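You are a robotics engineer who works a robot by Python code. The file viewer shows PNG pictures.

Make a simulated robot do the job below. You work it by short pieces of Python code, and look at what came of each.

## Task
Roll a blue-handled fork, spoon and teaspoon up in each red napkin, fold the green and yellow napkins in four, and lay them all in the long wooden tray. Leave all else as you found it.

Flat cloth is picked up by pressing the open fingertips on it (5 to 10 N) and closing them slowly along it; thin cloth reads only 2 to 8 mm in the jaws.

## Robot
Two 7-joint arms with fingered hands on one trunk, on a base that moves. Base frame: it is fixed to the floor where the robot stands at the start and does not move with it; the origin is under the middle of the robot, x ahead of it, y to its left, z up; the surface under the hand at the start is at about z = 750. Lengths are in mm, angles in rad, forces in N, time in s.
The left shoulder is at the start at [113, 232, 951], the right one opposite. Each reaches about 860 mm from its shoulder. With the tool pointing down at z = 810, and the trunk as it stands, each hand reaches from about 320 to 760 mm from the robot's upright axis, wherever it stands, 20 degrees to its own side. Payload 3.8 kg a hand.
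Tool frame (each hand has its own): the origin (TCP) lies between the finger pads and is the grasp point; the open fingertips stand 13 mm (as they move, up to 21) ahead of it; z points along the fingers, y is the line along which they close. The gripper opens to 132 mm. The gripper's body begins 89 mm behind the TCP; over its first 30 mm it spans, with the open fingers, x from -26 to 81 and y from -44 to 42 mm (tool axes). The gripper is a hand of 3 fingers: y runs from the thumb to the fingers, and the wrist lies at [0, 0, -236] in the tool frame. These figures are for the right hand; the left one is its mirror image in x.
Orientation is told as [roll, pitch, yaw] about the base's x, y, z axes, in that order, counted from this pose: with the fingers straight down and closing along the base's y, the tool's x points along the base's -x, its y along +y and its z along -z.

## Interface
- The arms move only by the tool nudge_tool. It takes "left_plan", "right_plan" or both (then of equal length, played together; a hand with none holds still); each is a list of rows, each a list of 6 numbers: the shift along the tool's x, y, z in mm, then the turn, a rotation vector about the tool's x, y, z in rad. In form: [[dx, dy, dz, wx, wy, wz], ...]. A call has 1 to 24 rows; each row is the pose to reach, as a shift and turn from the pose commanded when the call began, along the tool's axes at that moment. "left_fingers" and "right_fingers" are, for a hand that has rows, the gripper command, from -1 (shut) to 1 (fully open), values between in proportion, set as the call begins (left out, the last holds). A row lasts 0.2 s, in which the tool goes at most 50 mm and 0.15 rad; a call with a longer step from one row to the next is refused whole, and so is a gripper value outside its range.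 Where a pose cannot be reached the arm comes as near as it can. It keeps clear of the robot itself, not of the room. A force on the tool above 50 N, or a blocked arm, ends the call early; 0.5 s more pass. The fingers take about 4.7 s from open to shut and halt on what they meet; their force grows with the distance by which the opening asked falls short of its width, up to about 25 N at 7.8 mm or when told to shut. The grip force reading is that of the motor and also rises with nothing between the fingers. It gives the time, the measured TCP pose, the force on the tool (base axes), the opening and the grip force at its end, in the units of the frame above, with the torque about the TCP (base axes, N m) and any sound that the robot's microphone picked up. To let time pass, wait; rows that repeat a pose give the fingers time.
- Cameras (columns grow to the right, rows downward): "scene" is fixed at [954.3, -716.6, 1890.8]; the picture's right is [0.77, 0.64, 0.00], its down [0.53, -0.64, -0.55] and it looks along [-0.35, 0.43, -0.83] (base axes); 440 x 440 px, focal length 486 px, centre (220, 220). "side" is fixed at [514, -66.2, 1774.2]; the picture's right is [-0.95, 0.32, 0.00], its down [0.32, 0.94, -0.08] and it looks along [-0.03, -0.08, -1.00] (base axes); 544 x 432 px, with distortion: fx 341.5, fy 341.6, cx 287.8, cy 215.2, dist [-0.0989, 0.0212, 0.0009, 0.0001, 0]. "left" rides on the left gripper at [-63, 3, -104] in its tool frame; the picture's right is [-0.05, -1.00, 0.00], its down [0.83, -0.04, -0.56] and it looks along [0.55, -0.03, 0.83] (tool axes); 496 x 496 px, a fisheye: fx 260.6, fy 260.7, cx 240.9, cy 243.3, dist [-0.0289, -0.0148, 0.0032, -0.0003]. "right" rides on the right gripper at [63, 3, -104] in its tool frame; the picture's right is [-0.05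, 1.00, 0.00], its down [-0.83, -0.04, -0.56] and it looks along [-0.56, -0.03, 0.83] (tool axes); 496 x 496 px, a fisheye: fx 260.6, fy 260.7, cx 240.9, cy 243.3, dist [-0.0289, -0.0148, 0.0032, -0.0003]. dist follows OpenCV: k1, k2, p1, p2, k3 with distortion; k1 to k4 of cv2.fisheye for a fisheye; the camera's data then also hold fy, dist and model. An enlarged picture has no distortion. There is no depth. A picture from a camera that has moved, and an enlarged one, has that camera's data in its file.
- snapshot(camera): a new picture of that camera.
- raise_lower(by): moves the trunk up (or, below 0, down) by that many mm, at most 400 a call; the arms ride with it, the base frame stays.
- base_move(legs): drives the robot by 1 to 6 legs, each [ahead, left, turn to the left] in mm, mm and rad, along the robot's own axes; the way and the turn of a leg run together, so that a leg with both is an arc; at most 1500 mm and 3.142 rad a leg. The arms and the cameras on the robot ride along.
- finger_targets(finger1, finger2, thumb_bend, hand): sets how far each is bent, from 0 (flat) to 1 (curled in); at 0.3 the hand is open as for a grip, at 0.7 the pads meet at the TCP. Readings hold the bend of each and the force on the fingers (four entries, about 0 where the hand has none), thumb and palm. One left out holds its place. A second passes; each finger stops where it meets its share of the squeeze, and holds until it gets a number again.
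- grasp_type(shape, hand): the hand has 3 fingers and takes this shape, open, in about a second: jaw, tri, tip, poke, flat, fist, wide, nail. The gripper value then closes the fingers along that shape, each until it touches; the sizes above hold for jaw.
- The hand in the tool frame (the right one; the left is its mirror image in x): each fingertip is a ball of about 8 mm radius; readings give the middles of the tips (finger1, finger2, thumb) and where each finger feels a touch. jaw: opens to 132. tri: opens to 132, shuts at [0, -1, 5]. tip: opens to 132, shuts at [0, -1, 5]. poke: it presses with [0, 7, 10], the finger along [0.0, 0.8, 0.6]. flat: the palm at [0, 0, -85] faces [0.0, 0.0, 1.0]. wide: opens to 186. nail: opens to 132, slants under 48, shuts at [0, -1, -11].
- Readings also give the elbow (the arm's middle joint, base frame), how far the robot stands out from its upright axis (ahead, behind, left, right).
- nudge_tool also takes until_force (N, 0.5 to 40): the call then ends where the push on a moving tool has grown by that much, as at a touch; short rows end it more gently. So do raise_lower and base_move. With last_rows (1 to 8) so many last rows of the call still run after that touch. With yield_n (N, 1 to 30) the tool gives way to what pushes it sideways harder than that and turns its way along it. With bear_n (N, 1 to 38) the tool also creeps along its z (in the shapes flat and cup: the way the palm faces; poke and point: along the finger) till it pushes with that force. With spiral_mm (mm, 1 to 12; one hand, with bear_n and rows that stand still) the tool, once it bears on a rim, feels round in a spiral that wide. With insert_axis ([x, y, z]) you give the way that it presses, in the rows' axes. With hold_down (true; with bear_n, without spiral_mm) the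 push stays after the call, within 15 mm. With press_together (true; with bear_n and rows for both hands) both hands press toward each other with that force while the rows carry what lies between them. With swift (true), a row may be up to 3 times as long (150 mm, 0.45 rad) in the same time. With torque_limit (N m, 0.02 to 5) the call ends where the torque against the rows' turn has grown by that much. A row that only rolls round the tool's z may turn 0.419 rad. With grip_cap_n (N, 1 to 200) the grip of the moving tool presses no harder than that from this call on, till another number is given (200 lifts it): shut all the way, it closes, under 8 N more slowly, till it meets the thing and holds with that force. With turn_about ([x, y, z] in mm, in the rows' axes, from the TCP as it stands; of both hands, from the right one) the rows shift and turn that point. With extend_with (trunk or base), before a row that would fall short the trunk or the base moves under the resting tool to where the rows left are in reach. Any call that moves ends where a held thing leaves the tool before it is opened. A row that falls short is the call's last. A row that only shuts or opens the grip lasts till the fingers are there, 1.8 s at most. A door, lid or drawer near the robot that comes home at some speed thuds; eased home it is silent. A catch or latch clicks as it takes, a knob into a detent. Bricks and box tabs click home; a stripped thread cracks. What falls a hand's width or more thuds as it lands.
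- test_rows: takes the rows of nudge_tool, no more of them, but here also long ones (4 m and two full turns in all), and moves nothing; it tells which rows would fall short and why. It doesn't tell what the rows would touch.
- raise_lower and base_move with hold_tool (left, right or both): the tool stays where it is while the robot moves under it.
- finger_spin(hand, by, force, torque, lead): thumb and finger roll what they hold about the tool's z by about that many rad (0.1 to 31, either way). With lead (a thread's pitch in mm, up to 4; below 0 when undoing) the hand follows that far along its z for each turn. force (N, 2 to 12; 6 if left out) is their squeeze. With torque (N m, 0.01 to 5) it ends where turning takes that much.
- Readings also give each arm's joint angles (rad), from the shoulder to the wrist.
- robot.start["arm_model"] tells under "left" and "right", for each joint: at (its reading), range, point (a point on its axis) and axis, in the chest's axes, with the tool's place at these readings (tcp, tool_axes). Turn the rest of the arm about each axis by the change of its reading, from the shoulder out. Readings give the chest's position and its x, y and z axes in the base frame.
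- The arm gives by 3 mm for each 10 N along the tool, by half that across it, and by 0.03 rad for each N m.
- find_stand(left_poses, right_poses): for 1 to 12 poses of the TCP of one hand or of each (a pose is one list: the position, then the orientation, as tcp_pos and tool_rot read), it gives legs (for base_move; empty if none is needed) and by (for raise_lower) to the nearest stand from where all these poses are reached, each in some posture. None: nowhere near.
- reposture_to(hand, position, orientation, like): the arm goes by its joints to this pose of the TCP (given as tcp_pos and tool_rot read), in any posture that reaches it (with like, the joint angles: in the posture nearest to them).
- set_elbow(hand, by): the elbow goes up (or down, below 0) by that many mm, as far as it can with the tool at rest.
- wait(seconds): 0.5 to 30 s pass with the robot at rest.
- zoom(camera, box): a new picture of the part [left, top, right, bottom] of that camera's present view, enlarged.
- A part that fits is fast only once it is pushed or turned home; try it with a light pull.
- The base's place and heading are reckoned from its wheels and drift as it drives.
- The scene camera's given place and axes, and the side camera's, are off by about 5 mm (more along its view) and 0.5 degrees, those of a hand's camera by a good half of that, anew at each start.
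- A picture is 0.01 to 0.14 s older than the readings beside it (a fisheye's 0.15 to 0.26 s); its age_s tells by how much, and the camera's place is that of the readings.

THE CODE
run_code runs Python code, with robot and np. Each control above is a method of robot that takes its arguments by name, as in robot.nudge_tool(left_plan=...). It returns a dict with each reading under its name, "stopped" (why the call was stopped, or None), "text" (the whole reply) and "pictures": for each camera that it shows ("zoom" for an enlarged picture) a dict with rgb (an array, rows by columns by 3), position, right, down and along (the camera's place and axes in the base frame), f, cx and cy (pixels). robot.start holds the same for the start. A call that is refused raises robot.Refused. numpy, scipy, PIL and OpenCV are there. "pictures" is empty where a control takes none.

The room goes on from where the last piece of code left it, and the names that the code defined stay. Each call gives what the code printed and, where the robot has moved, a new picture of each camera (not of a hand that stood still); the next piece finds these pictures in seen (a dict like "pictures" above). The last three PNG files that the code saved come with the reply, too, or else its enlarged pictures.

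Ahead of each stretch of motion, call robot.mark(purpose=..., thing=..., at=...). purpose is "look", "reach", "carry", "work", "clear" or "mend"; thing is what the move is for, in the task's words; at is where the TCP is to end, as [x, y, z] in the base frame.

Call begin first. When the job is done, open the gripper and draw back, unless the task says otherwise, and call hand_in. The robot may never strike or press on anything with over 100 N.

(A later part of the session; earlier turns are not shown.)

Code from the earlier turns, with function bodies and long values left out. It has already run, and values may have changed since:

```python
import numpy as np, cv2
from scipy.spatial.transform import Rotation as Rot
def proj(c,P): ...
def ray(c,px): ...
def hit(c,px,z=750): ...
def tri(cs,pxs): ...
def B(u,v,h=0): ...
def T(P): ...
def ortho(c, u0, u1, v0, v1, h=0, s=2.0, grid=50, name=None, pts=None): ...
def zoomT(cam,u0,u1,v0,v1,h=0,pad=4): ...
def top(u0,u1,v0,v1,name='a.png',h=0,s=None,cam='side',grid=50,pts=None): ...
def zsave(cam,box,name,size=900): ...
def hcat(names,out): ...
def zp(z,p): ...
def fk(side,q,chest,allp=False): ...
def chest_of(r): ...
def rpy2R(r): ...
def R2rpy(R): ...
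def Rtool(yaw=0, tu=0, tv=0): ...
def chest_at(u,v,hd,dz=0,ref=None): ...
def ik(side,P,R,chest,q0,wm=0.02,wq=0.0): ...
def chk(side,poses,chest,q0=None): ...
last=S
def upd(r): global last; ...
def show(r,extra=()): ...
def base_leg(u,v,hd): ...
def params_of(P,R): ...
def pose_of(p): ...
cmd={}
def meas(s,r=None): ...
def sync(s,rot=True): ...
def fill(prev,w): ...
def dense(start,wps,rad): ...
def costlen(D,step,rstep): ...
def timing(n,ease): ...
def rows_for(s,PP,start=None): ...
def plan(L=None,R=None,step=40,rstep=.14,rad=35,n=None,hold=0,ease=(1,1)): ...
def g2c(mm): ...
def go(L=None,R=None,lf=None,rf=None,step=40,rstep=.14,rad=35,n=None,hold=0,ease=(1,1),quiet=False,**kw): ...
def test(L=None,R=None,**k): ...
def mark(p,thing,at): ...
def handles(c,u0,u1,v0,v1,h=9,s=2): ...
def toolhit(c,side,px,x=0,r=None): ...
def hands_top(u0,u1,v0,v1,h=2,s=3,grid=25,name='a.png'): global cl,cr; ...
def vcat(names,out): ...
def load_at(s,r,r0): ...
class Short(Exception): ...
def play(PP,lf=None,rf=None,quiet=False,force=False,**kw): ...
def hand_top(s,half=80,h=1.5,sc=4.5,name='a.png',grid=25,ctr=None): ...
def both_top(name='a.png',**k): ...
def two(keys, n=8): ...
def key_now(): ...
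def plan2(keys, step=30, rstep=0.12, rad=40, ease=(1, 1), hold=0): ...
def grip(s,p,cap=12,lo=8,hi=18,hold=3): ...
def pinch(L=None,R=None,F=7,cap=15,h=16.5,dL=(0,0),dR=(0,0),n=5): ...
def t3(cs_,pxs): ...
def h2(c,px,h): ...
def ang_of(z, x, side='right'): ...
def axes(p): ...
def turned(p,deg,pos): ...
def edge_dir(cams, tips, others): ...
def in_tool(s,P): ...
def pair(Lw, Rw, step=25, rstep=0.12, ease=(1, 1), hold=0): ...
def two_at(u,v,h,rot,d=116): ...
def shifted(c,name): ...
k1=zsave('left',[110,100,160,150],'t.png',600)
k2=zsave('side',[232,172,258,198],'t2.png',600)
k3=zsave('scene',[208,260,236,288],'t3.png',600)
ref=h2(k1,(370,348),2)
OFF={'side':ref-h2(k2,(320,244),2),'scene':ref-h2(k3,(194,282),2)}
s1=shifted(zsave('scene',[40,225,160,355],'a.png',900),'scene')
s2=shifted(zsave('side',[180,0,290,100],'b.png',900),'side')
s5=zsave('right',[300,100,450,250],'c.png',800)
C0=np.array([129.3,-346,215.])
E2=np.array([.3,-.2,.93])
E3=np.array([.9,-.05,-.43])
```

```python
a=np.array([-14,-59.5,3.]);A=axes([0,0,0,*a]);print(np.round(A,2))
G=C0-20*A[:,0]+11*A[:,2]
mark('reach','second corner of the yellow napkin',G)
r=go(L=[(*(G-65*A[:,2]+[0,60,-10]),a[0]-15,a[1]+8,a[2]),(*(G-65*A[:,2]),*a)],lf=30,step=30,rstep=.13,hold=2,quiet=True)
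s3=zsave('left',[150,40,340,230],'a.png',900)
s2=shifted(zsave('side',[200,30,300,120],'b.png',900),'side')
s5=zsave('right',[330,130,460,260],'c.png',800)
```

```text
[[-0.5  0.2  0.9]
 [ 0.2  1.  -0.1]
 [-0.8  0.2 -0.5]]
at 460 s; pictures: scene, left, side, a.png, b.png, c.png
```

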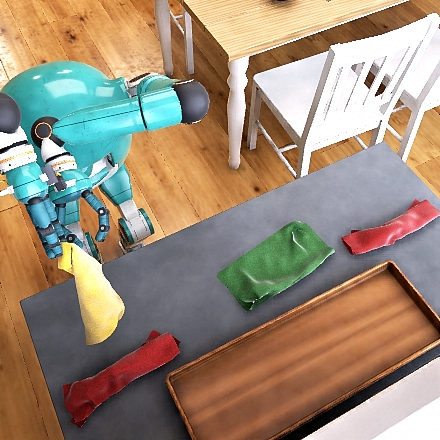

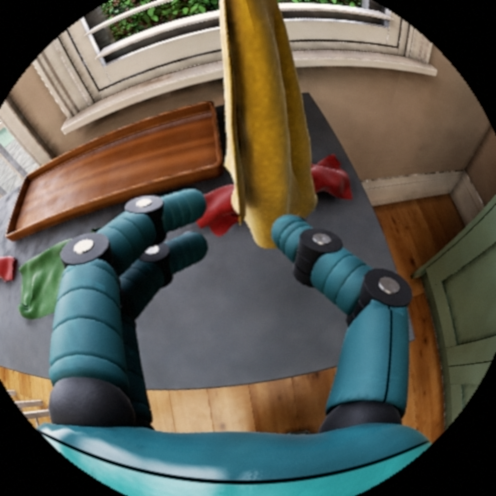

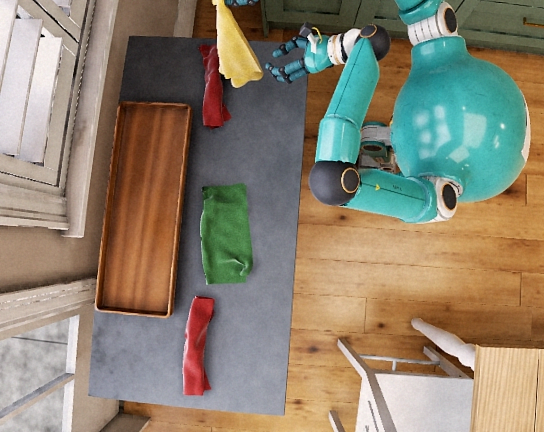

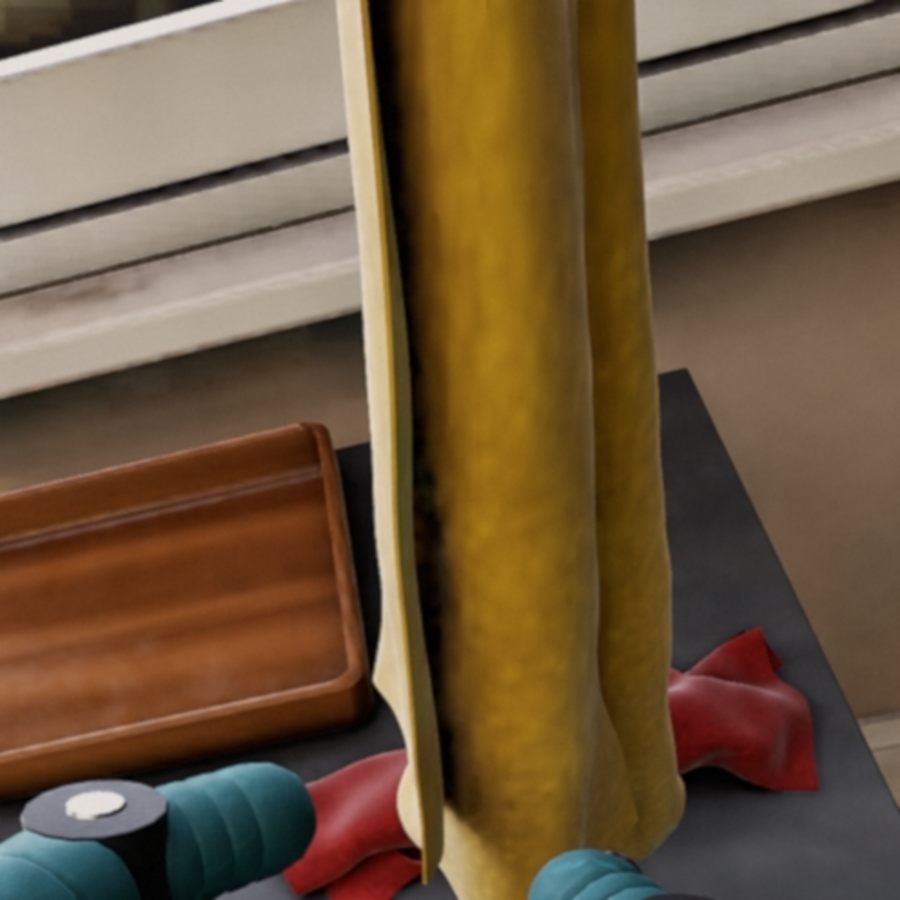

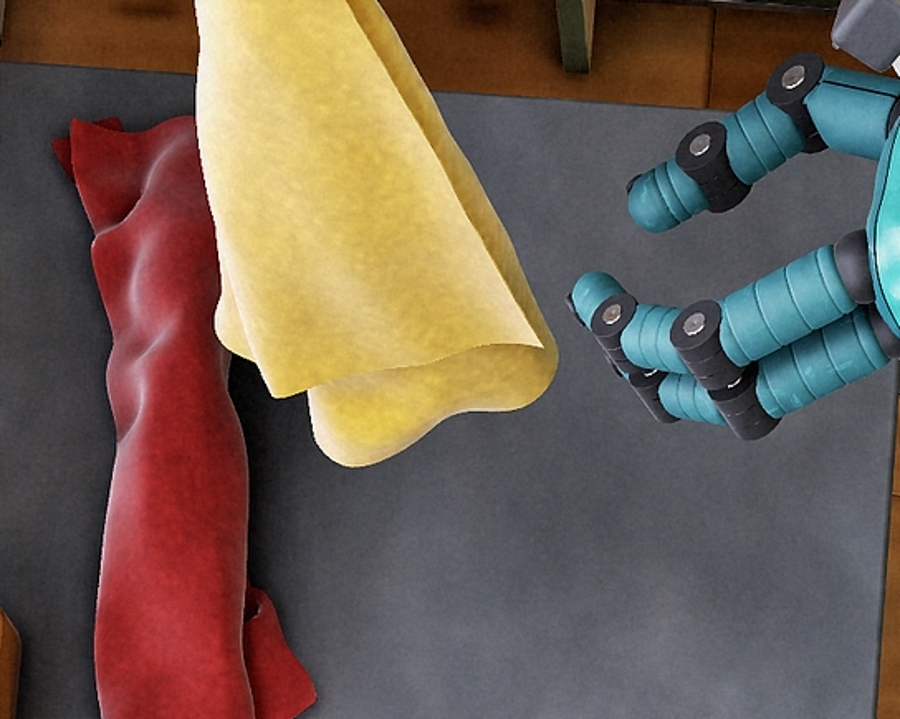

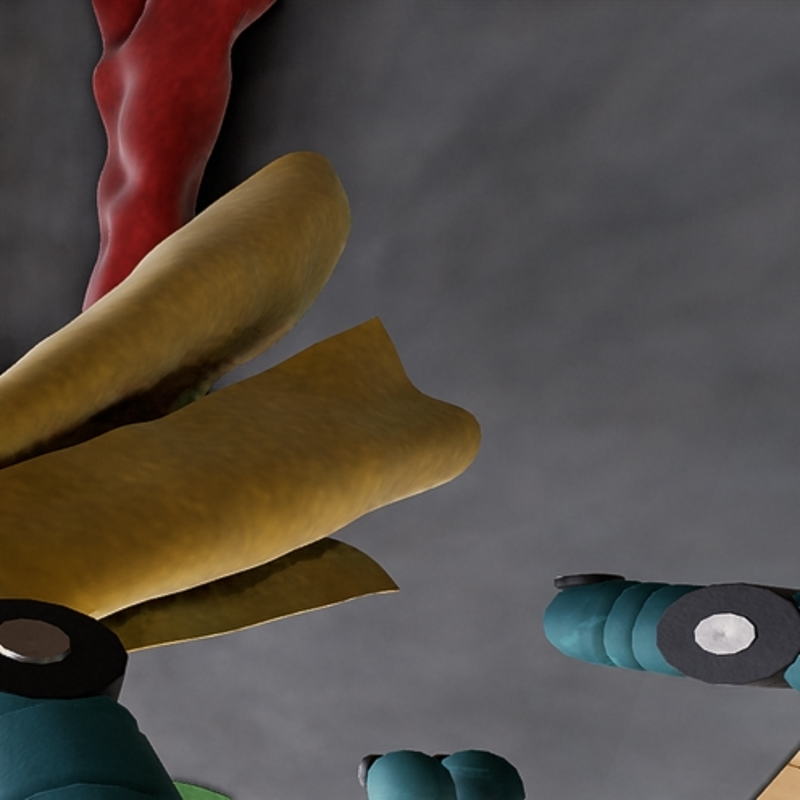

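```python
C,e=t3([s3,s2,s5],[(426,883),(543,348),(399,590)]);print(C,e,in_tool('left',C),t3([s3,s2],[(426,883),(543,348)]),t3([s3,s5],[(426,883),(399,590)]))
F,e=t3([s3,s2],[(374,680),(273,398)]);print(F,e,in_tool('left',F))
Th,e=t3([s2,s5],[(652,205),(575,622)]);print('thumb',in_tool('left',Th),e,last['left_fingertips'])
C=t3([s3,s2],[(426,883),(543,348)])[0]
G=C-22*A[:,0]+12*A[:,2];print(G)
r=go(L=[(*G,*a)],lf=22,step=14,quiet=True)
s3=zsave('left',[170,130,320,280],'a.png',900)
s2=shifted(zsave('side',[220,40,290,105],'b.png',900),'side')
```

```text
[ 127.6 -344.9  211.2] [3.9 1.8 5.6] [24.5  0.6 55.3] (array([ 126.2, -347.2,  207.6]), array([0.4, 0.4])) (array([ 129.9, -343.4,  206.8]), array([4.5, 4.5]))
[ 221.6 -340.1  172.7] [1.3 1.3] [ 13.   13.9 155.4]
thumb [ -7.1 -18.    3.2] [5.1 5.1] [[-11.1, 23.2, 4.8], [11.3, 22.7, 4.9], [0.2, -24.1, 4.0]]
[ 147.1 -353.1  220.1]
at 462 s; pictures: scene, left, side, a.png, b.png
```

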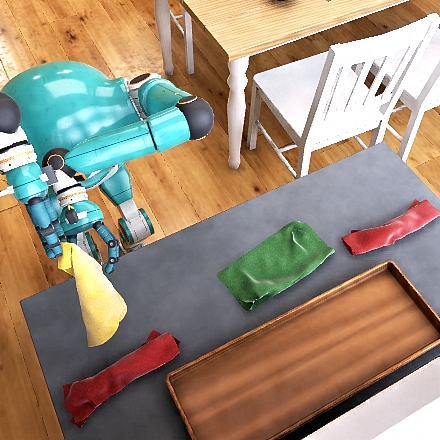

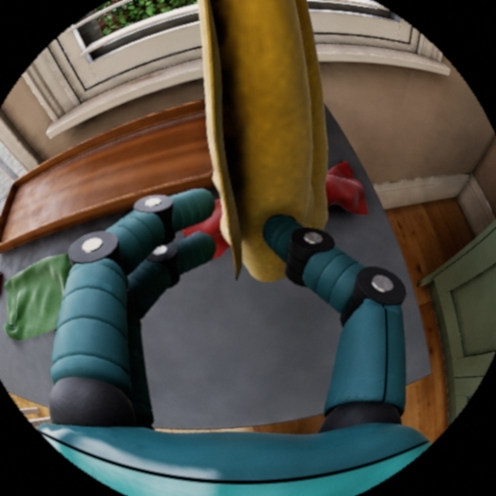

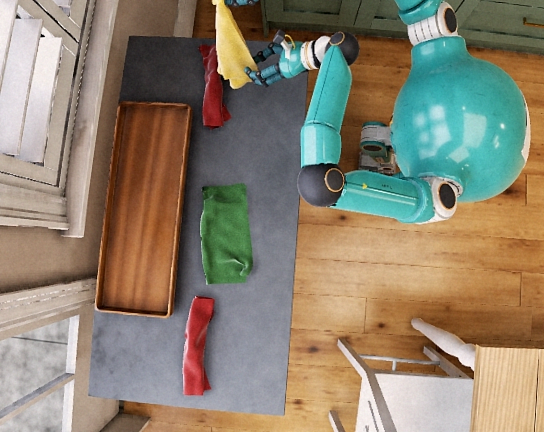

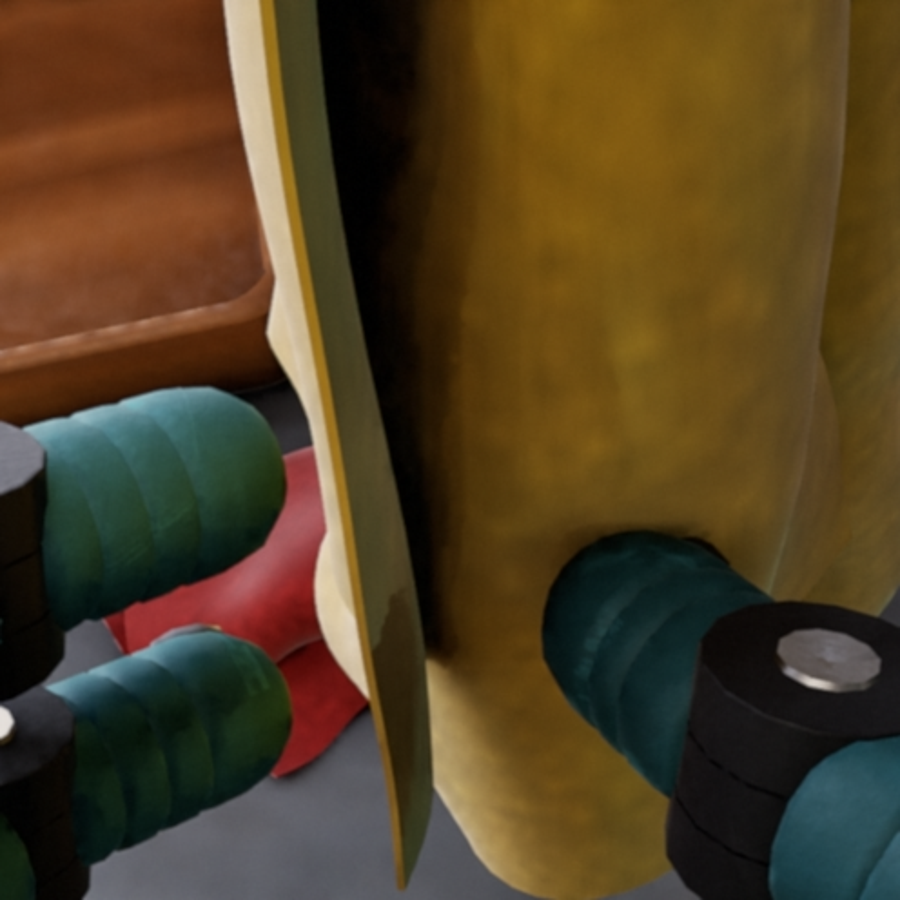

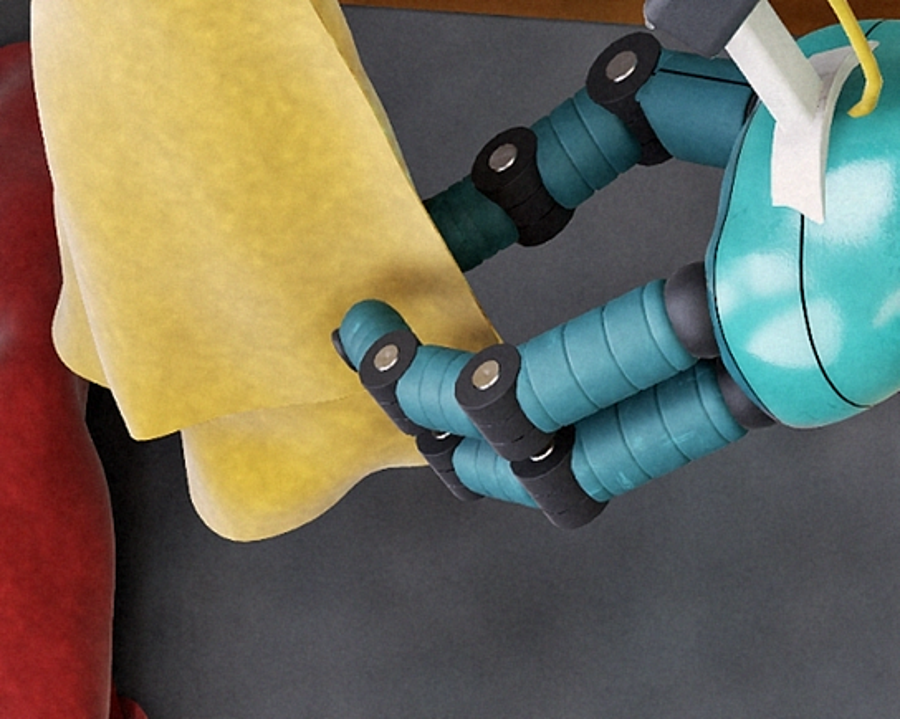

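```python
r=go(L=[(*(G-3*A[:,2]+2*A[:,1]),*a)],n=2,hold=9,lf=0,grip_cap_n=18,quiet=True)
print(r['left_opening'],r['left_grasp_force'],r['left_fingertips'],np.linalg.norm(cmd['left'][:3]-cmd['right'][:3]))
s3=zsave('left',[170,130,320,280],'a.png',900)
```

```text
0.0 17.9 [[-12.6, 3.9, 7.1], [12.2, 0.8, 4.8], [-0.2, -5.2, 4.5]] 204.2201352838502
at 464 s; pictures: scene, left, side, a.png
```

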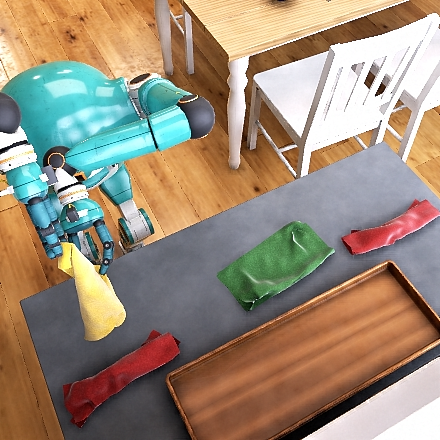

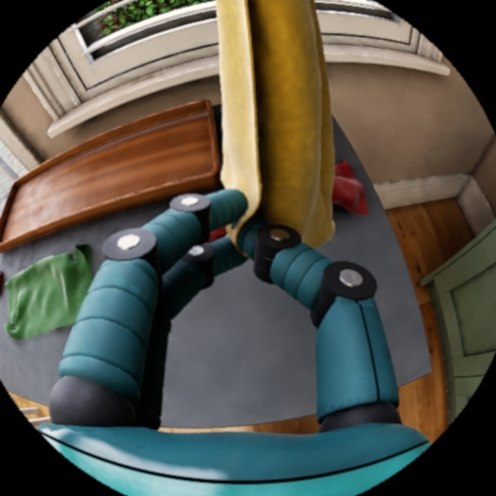

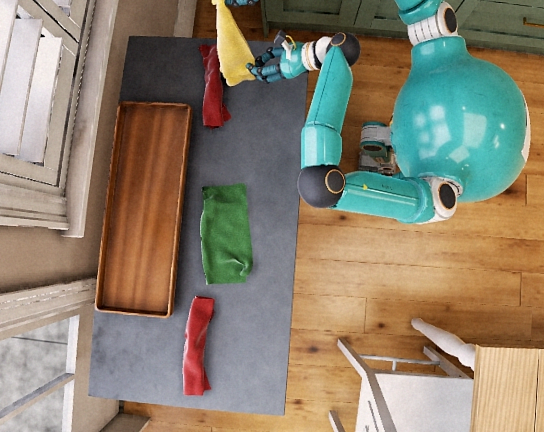

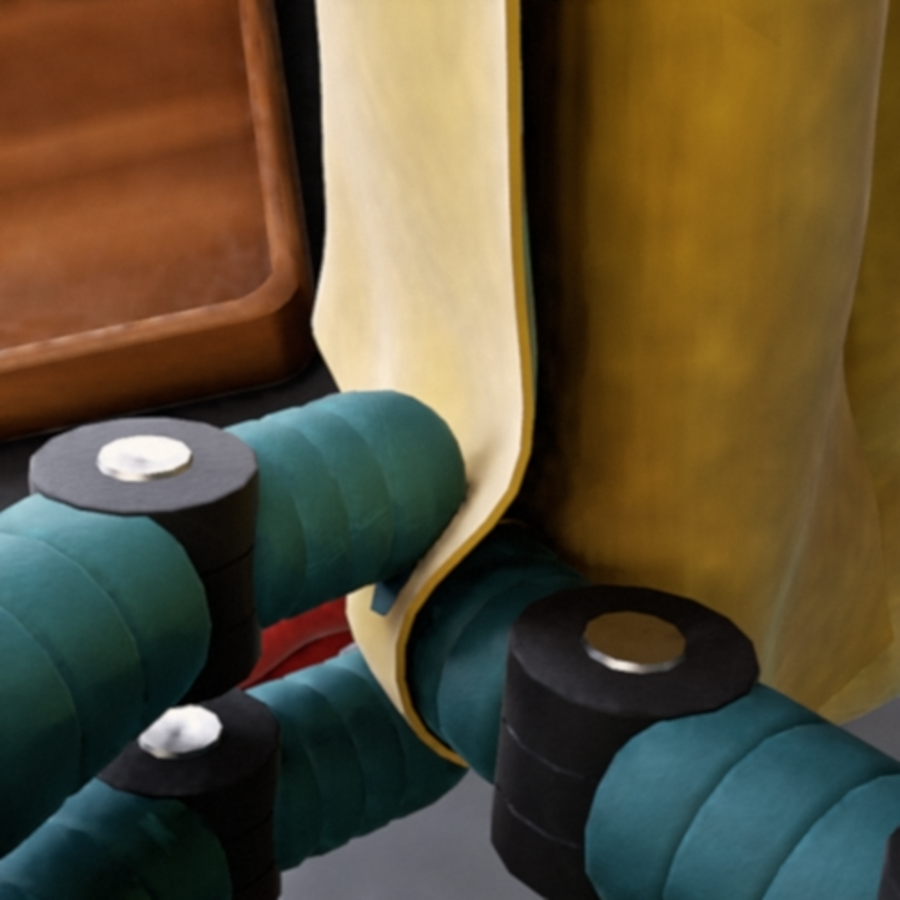

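```python
mark('work','yellow napkin: spread it',(150,-296,345))
Rw=[(180,-401,400,90,-43,0),(170,-402,380,90,-37,0),(160,-402,360,90,-31,0),(150,-402,345,90,-25,0)]
Lw=[(146,-308,218,-28,-54,3),(148,-240,245,-50,-45,2),(150,-199,300,-72,-35,1),(150,-190,345,-90,-25,0)]
PP=pair(Lw,Rw,step=22,hold=3);print(len(PP['left']),np.round(np.linalg.norm(PP['left'][:,:3]-PP['right'][:,:3],axis=1)))
r=play(PP,quiet=True)
print(r['left_grasp_force'],r['right_grasp_force'],r['left_wrist_force'],r['right_wrist_force'])
s1=shifted(zsave('scene',[30,200,210,380],'a.png',1000),'scene')
s2=shifted(zsave('side',[180,10,320,170],'b.png',900),'side')
```

```text
17 [205. 206. 208. 209. 211. 212. 212. 212. 212. 212. 211. 212. 212. 212. 212. 212. 212.]
17.3 18.2 [0.0, -0.2, 1.3] [-0.1, 0.2, -1.3]
at 469 s; pictures: scene, right, left, side, a.png, b.png
```

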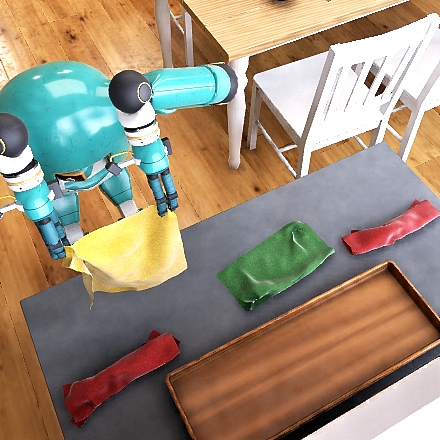

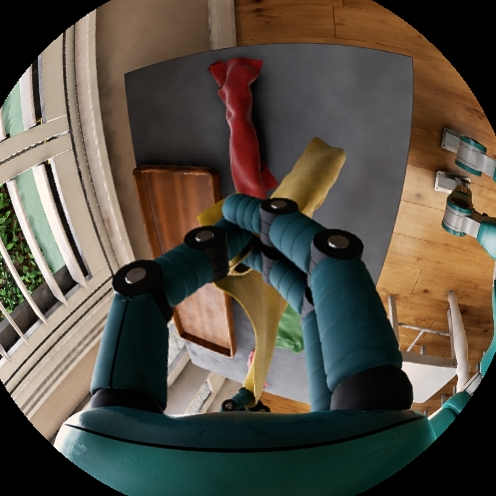

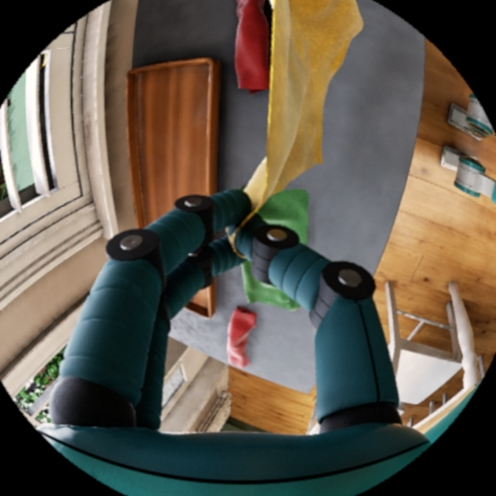

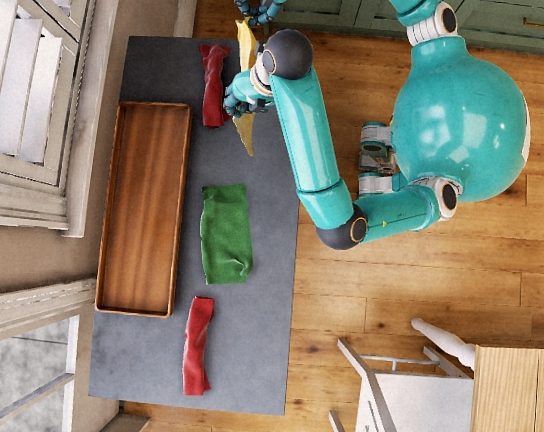

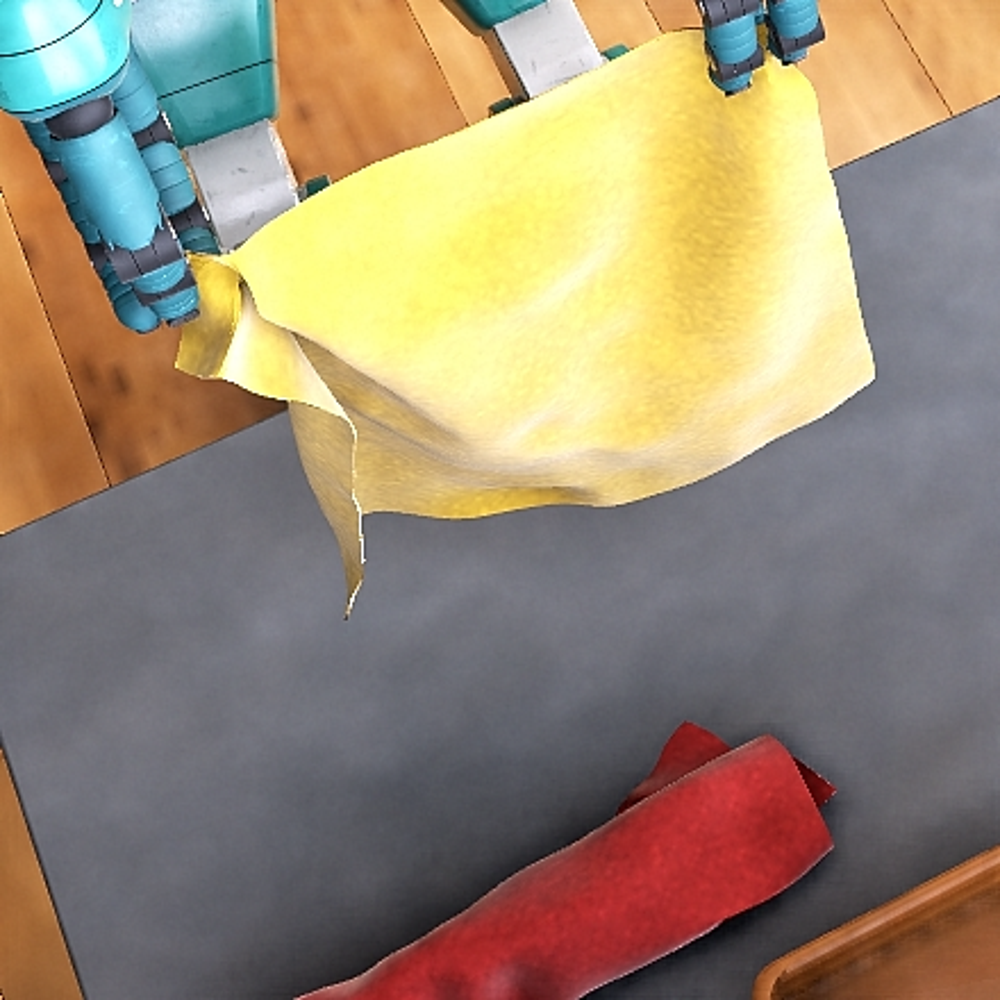

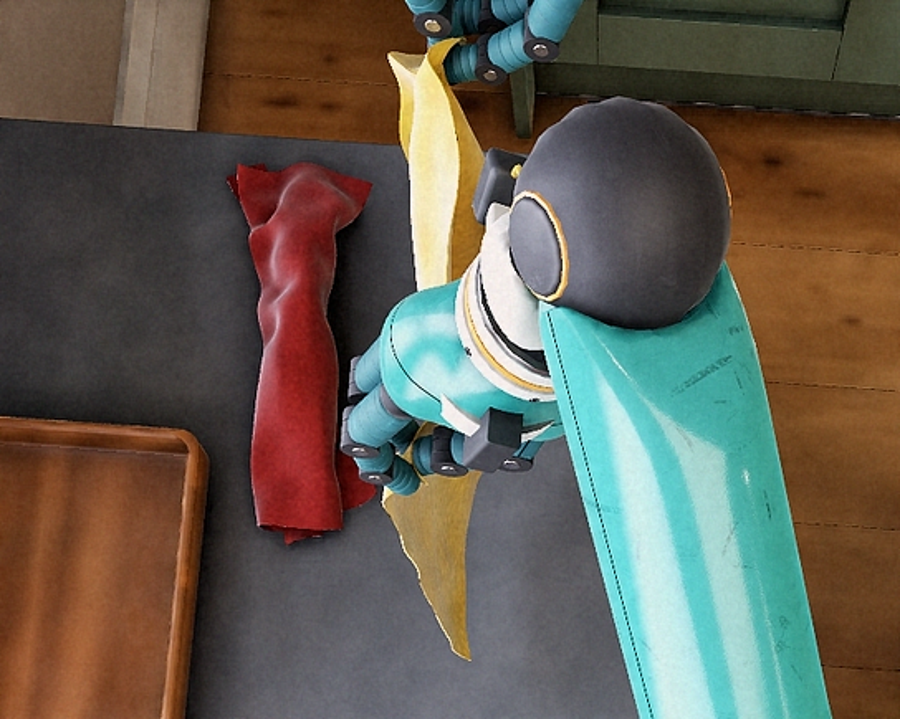

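```python
zsave('scene',[48,230,108,290],'a.png',900);zsave('right',[190,170,330,310],'b.png',900);zsave('side',[228,5,268,45],'c.png',800);
```

```text
at 470 s; pictures: a.png, b.png, c.png
```

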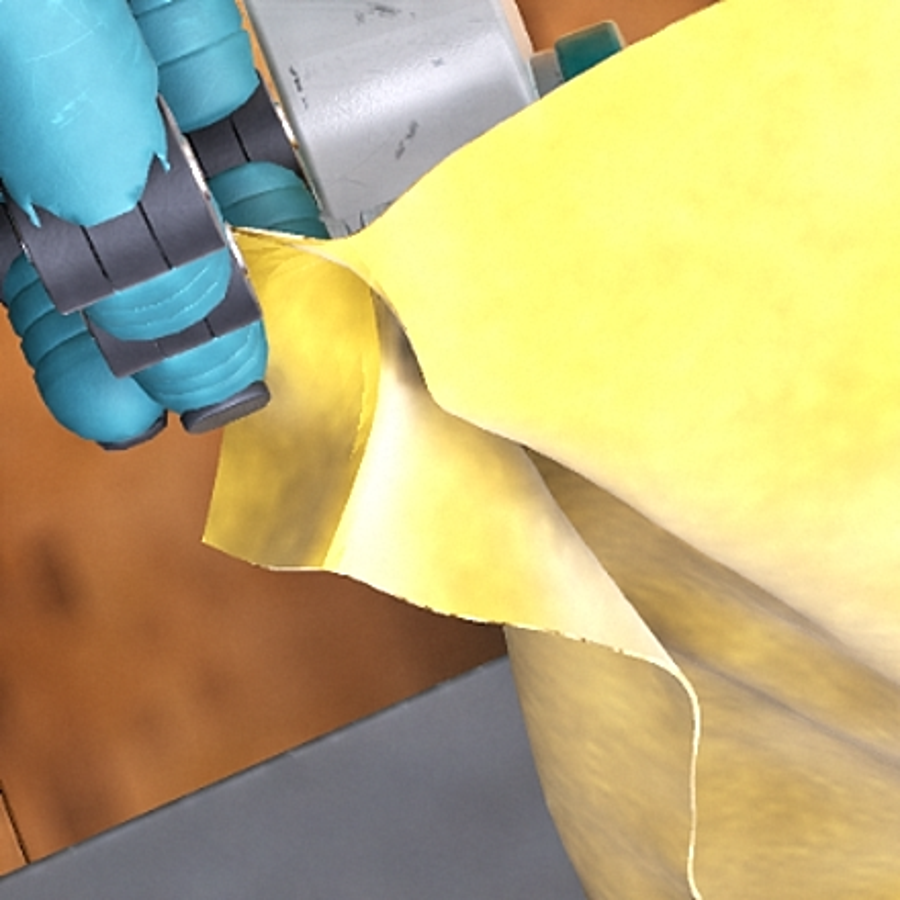

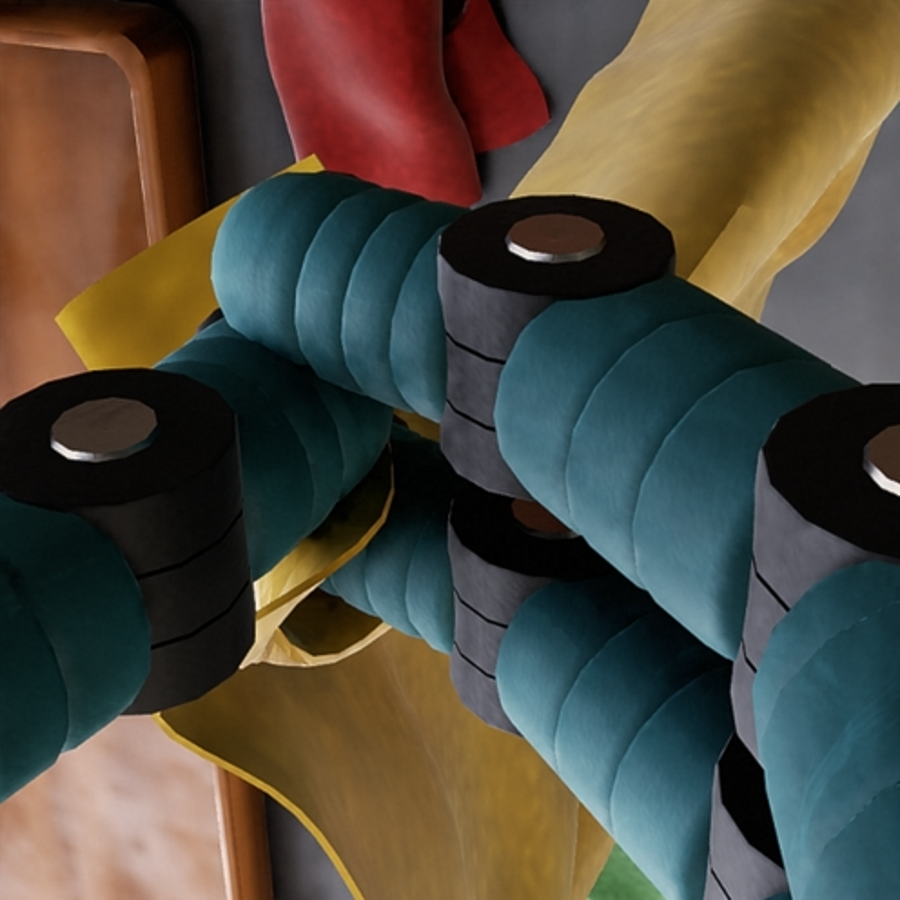

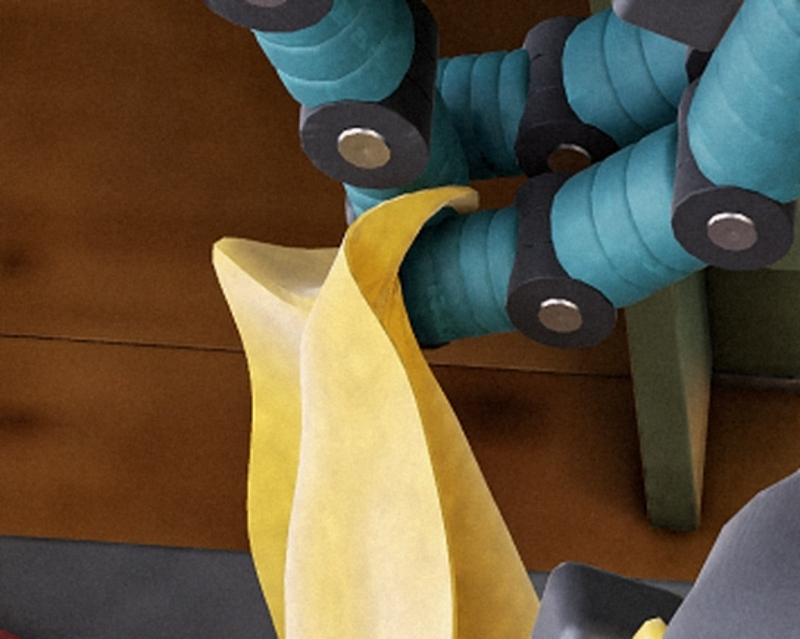

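```python
r=go(R=[(150,-412,345,25,-18,0)],L=[(150,-188,345,-90,-18,0)],rstep=.12,hold=3,quiet=True)
print(r['left_grasp_force'],r['right_grasp_force'],r['left_wrist_force'],r['right_wrist_force'])
s1=shifted(zsave('scene',[30,200,210,380],'a.png',1000),'scene')
s2=shifted(zsave('side',[180,0,320,170],'b.png',900),'side')
```

```text
18.2 17.9 [-0.3, -0.7, 1.2] [0.1, 0.8, -1.1]
at 473 s; pictures: scene, right, left, side, a.png, b.png
```

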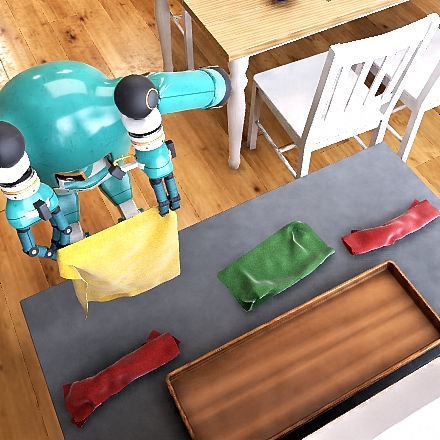

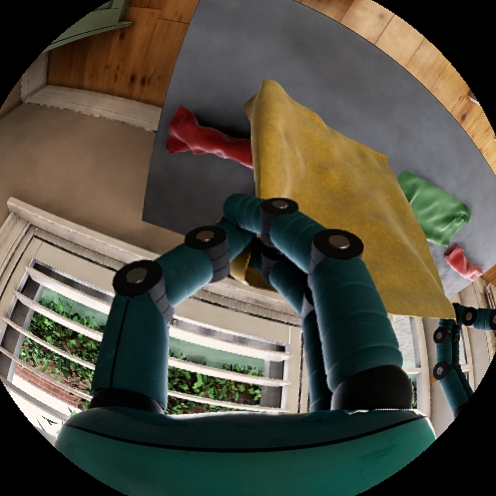

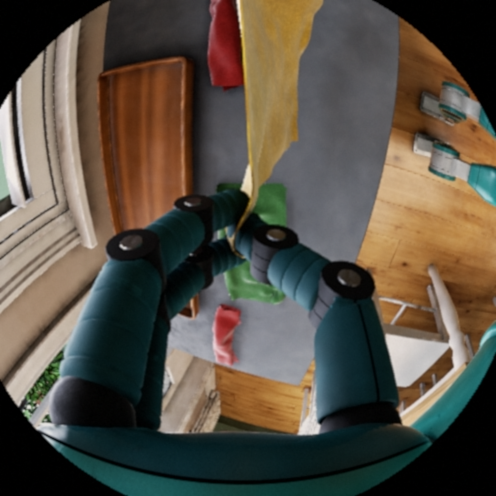

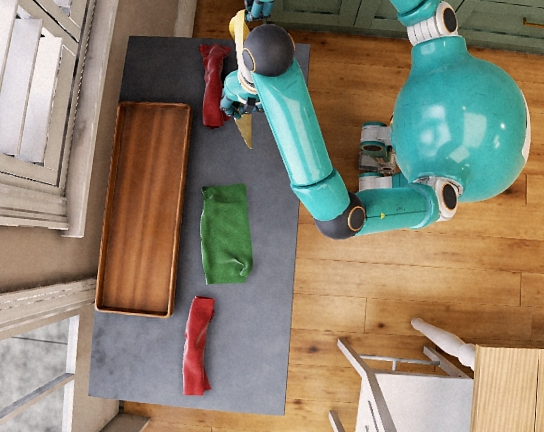

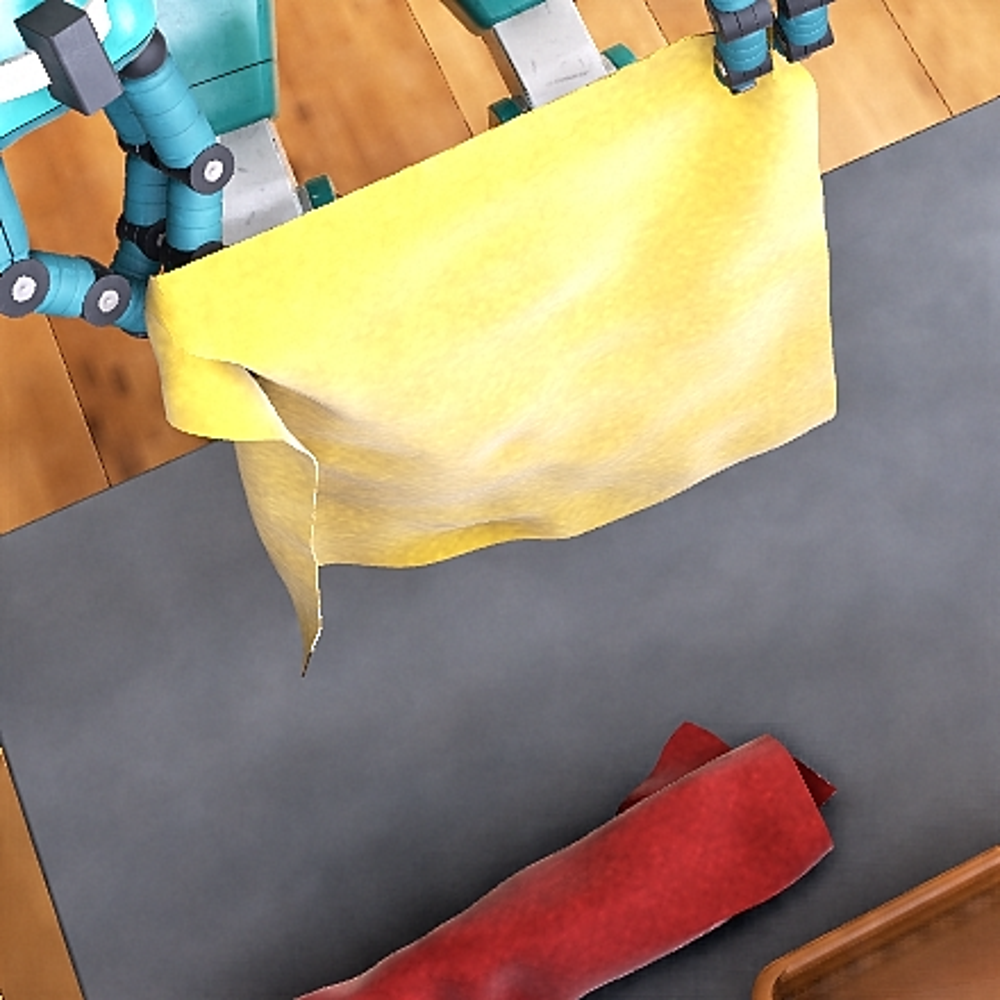

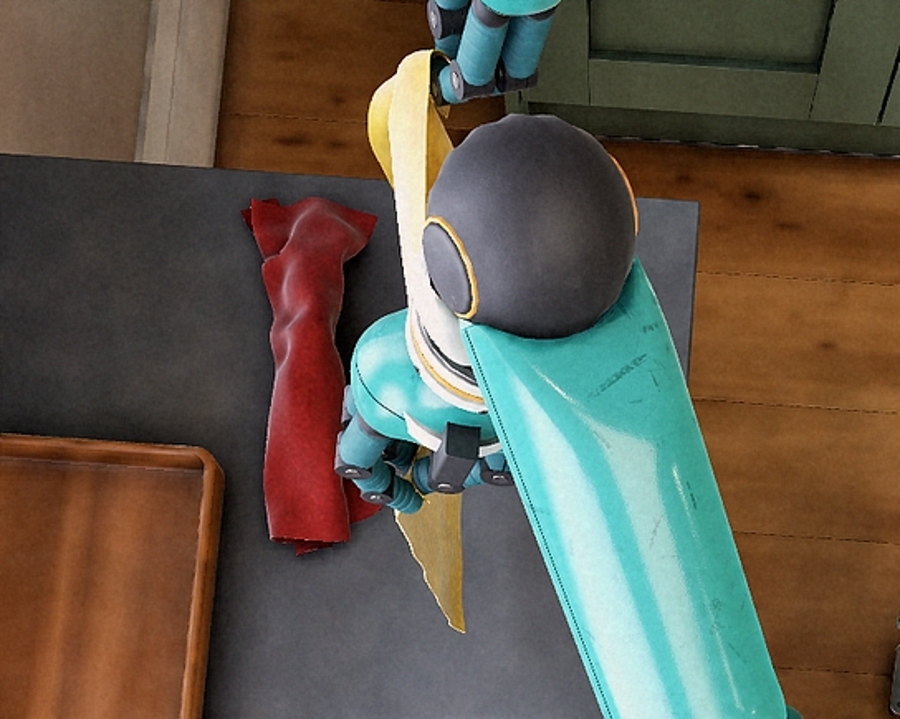

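```python
mark('mend','yellow napkin: corner held askew',(140,-310,205))
Lw=[(165,-205,365,-90,-28,0),(180,-222,385,-90,-38,0),(190,-235,400,-90,-45,0)]
Rw=[(148,-408,290,25,-30,0),(144,-365,225,22,-44,-3),(140,-305,205,20,-56,-5)]
PP=pair(Lw,Rw,step=20);print(len(PP['left']),np.round(np.linalg.norm(PP['left'][:,:3]-PP['right'][:,:3],axis=1)))
r=play(PP,quiet=True)
a=cmd['right'][3:].copy();A=axes(cmd['right'])
r=go(R=[cmd['right']],rf=30,hold=3,quiet=True)
r=go(R=[(*(cmd['right'][:3]-75*A[:,2]+[0,-10,0]),*a)],step=18,hold=6,quiet=True)
print(r['left_grasp_force'])
s1=shifted(zsave('scene',[70,180,220,330],'a.png',900),'scene')
s2=shifted(zsave('side',[190,50,310,160],'b.png',900),'side')
```

```text
12 [221. 217. 217. 218. 218. 218. 218. 217. 216. 215. 214. 213.]
18.1
at 482 s; pictures: scene, right, left, side, a.png, b.png
```

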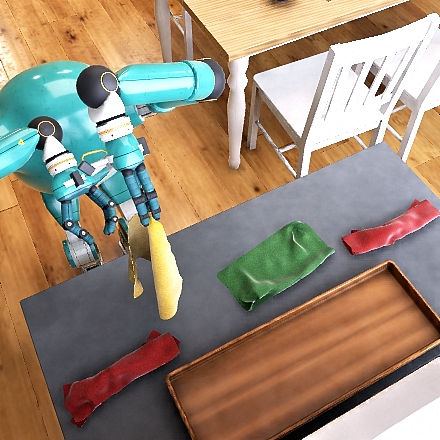

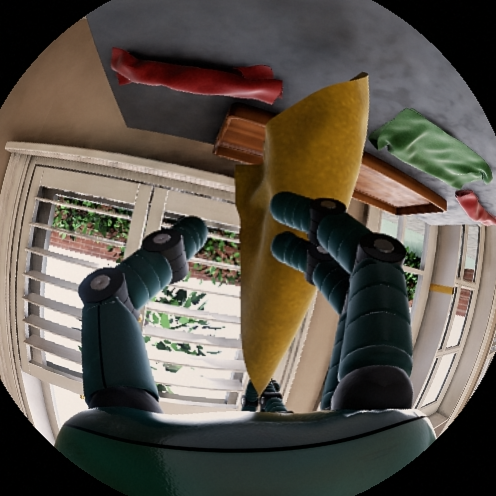

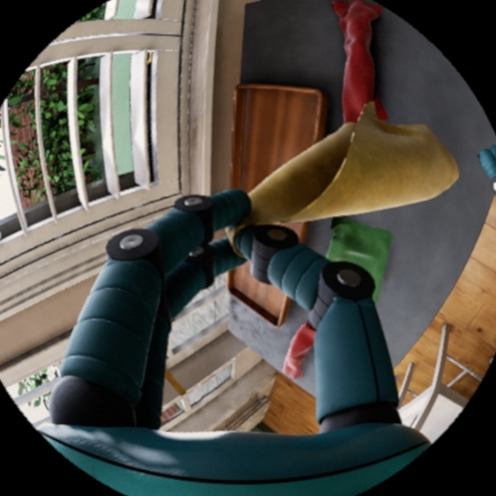

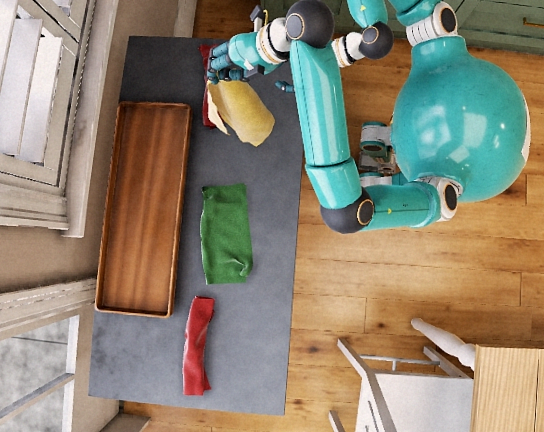

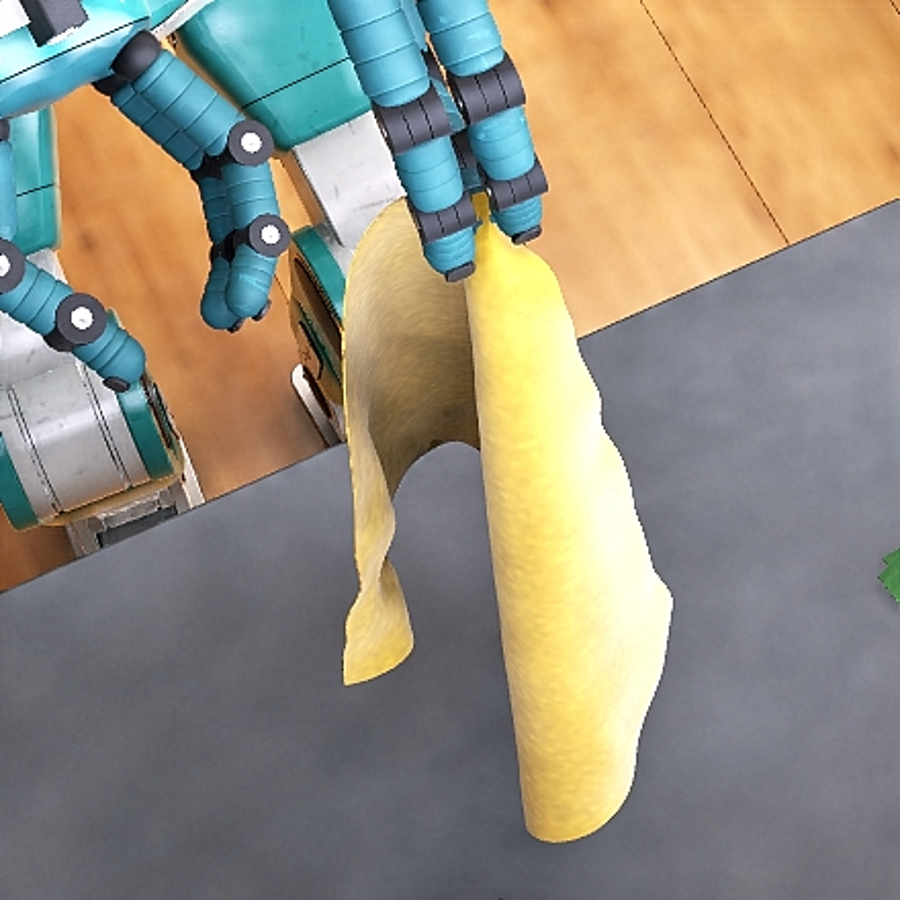

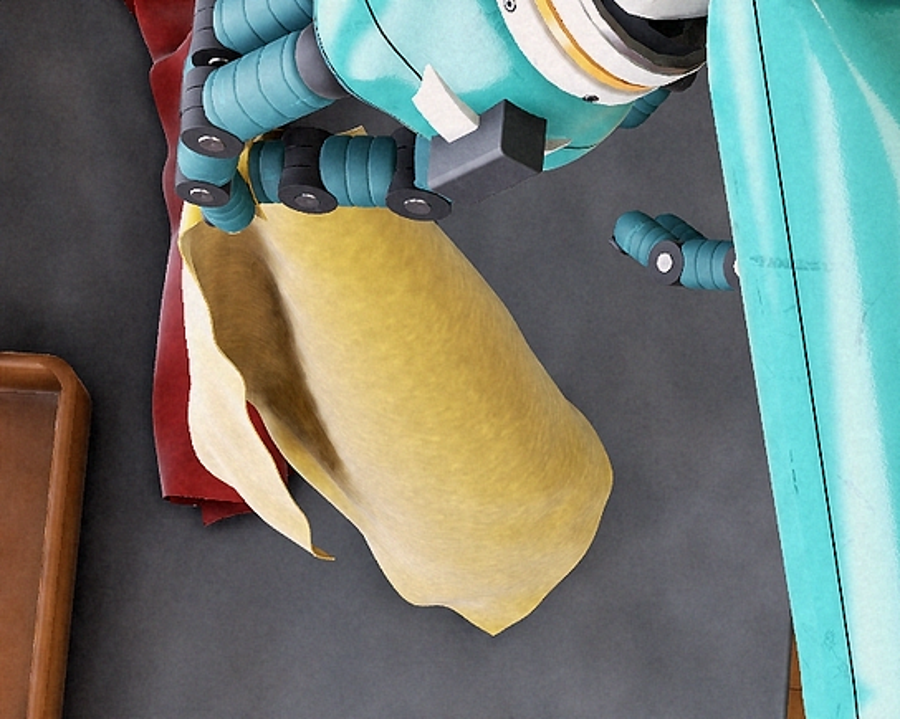

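```python
s1=shifted(zsave('scene',[105,235,175,315],'a.png',800),'scene')
s5=zsave('right',[200,90,310,200],'b.png',800)
s3=zsave('left',[320,80,420,180],'c.png',800)
```

```text
at 482 s; pictures: a.png, b.png, c.png
```

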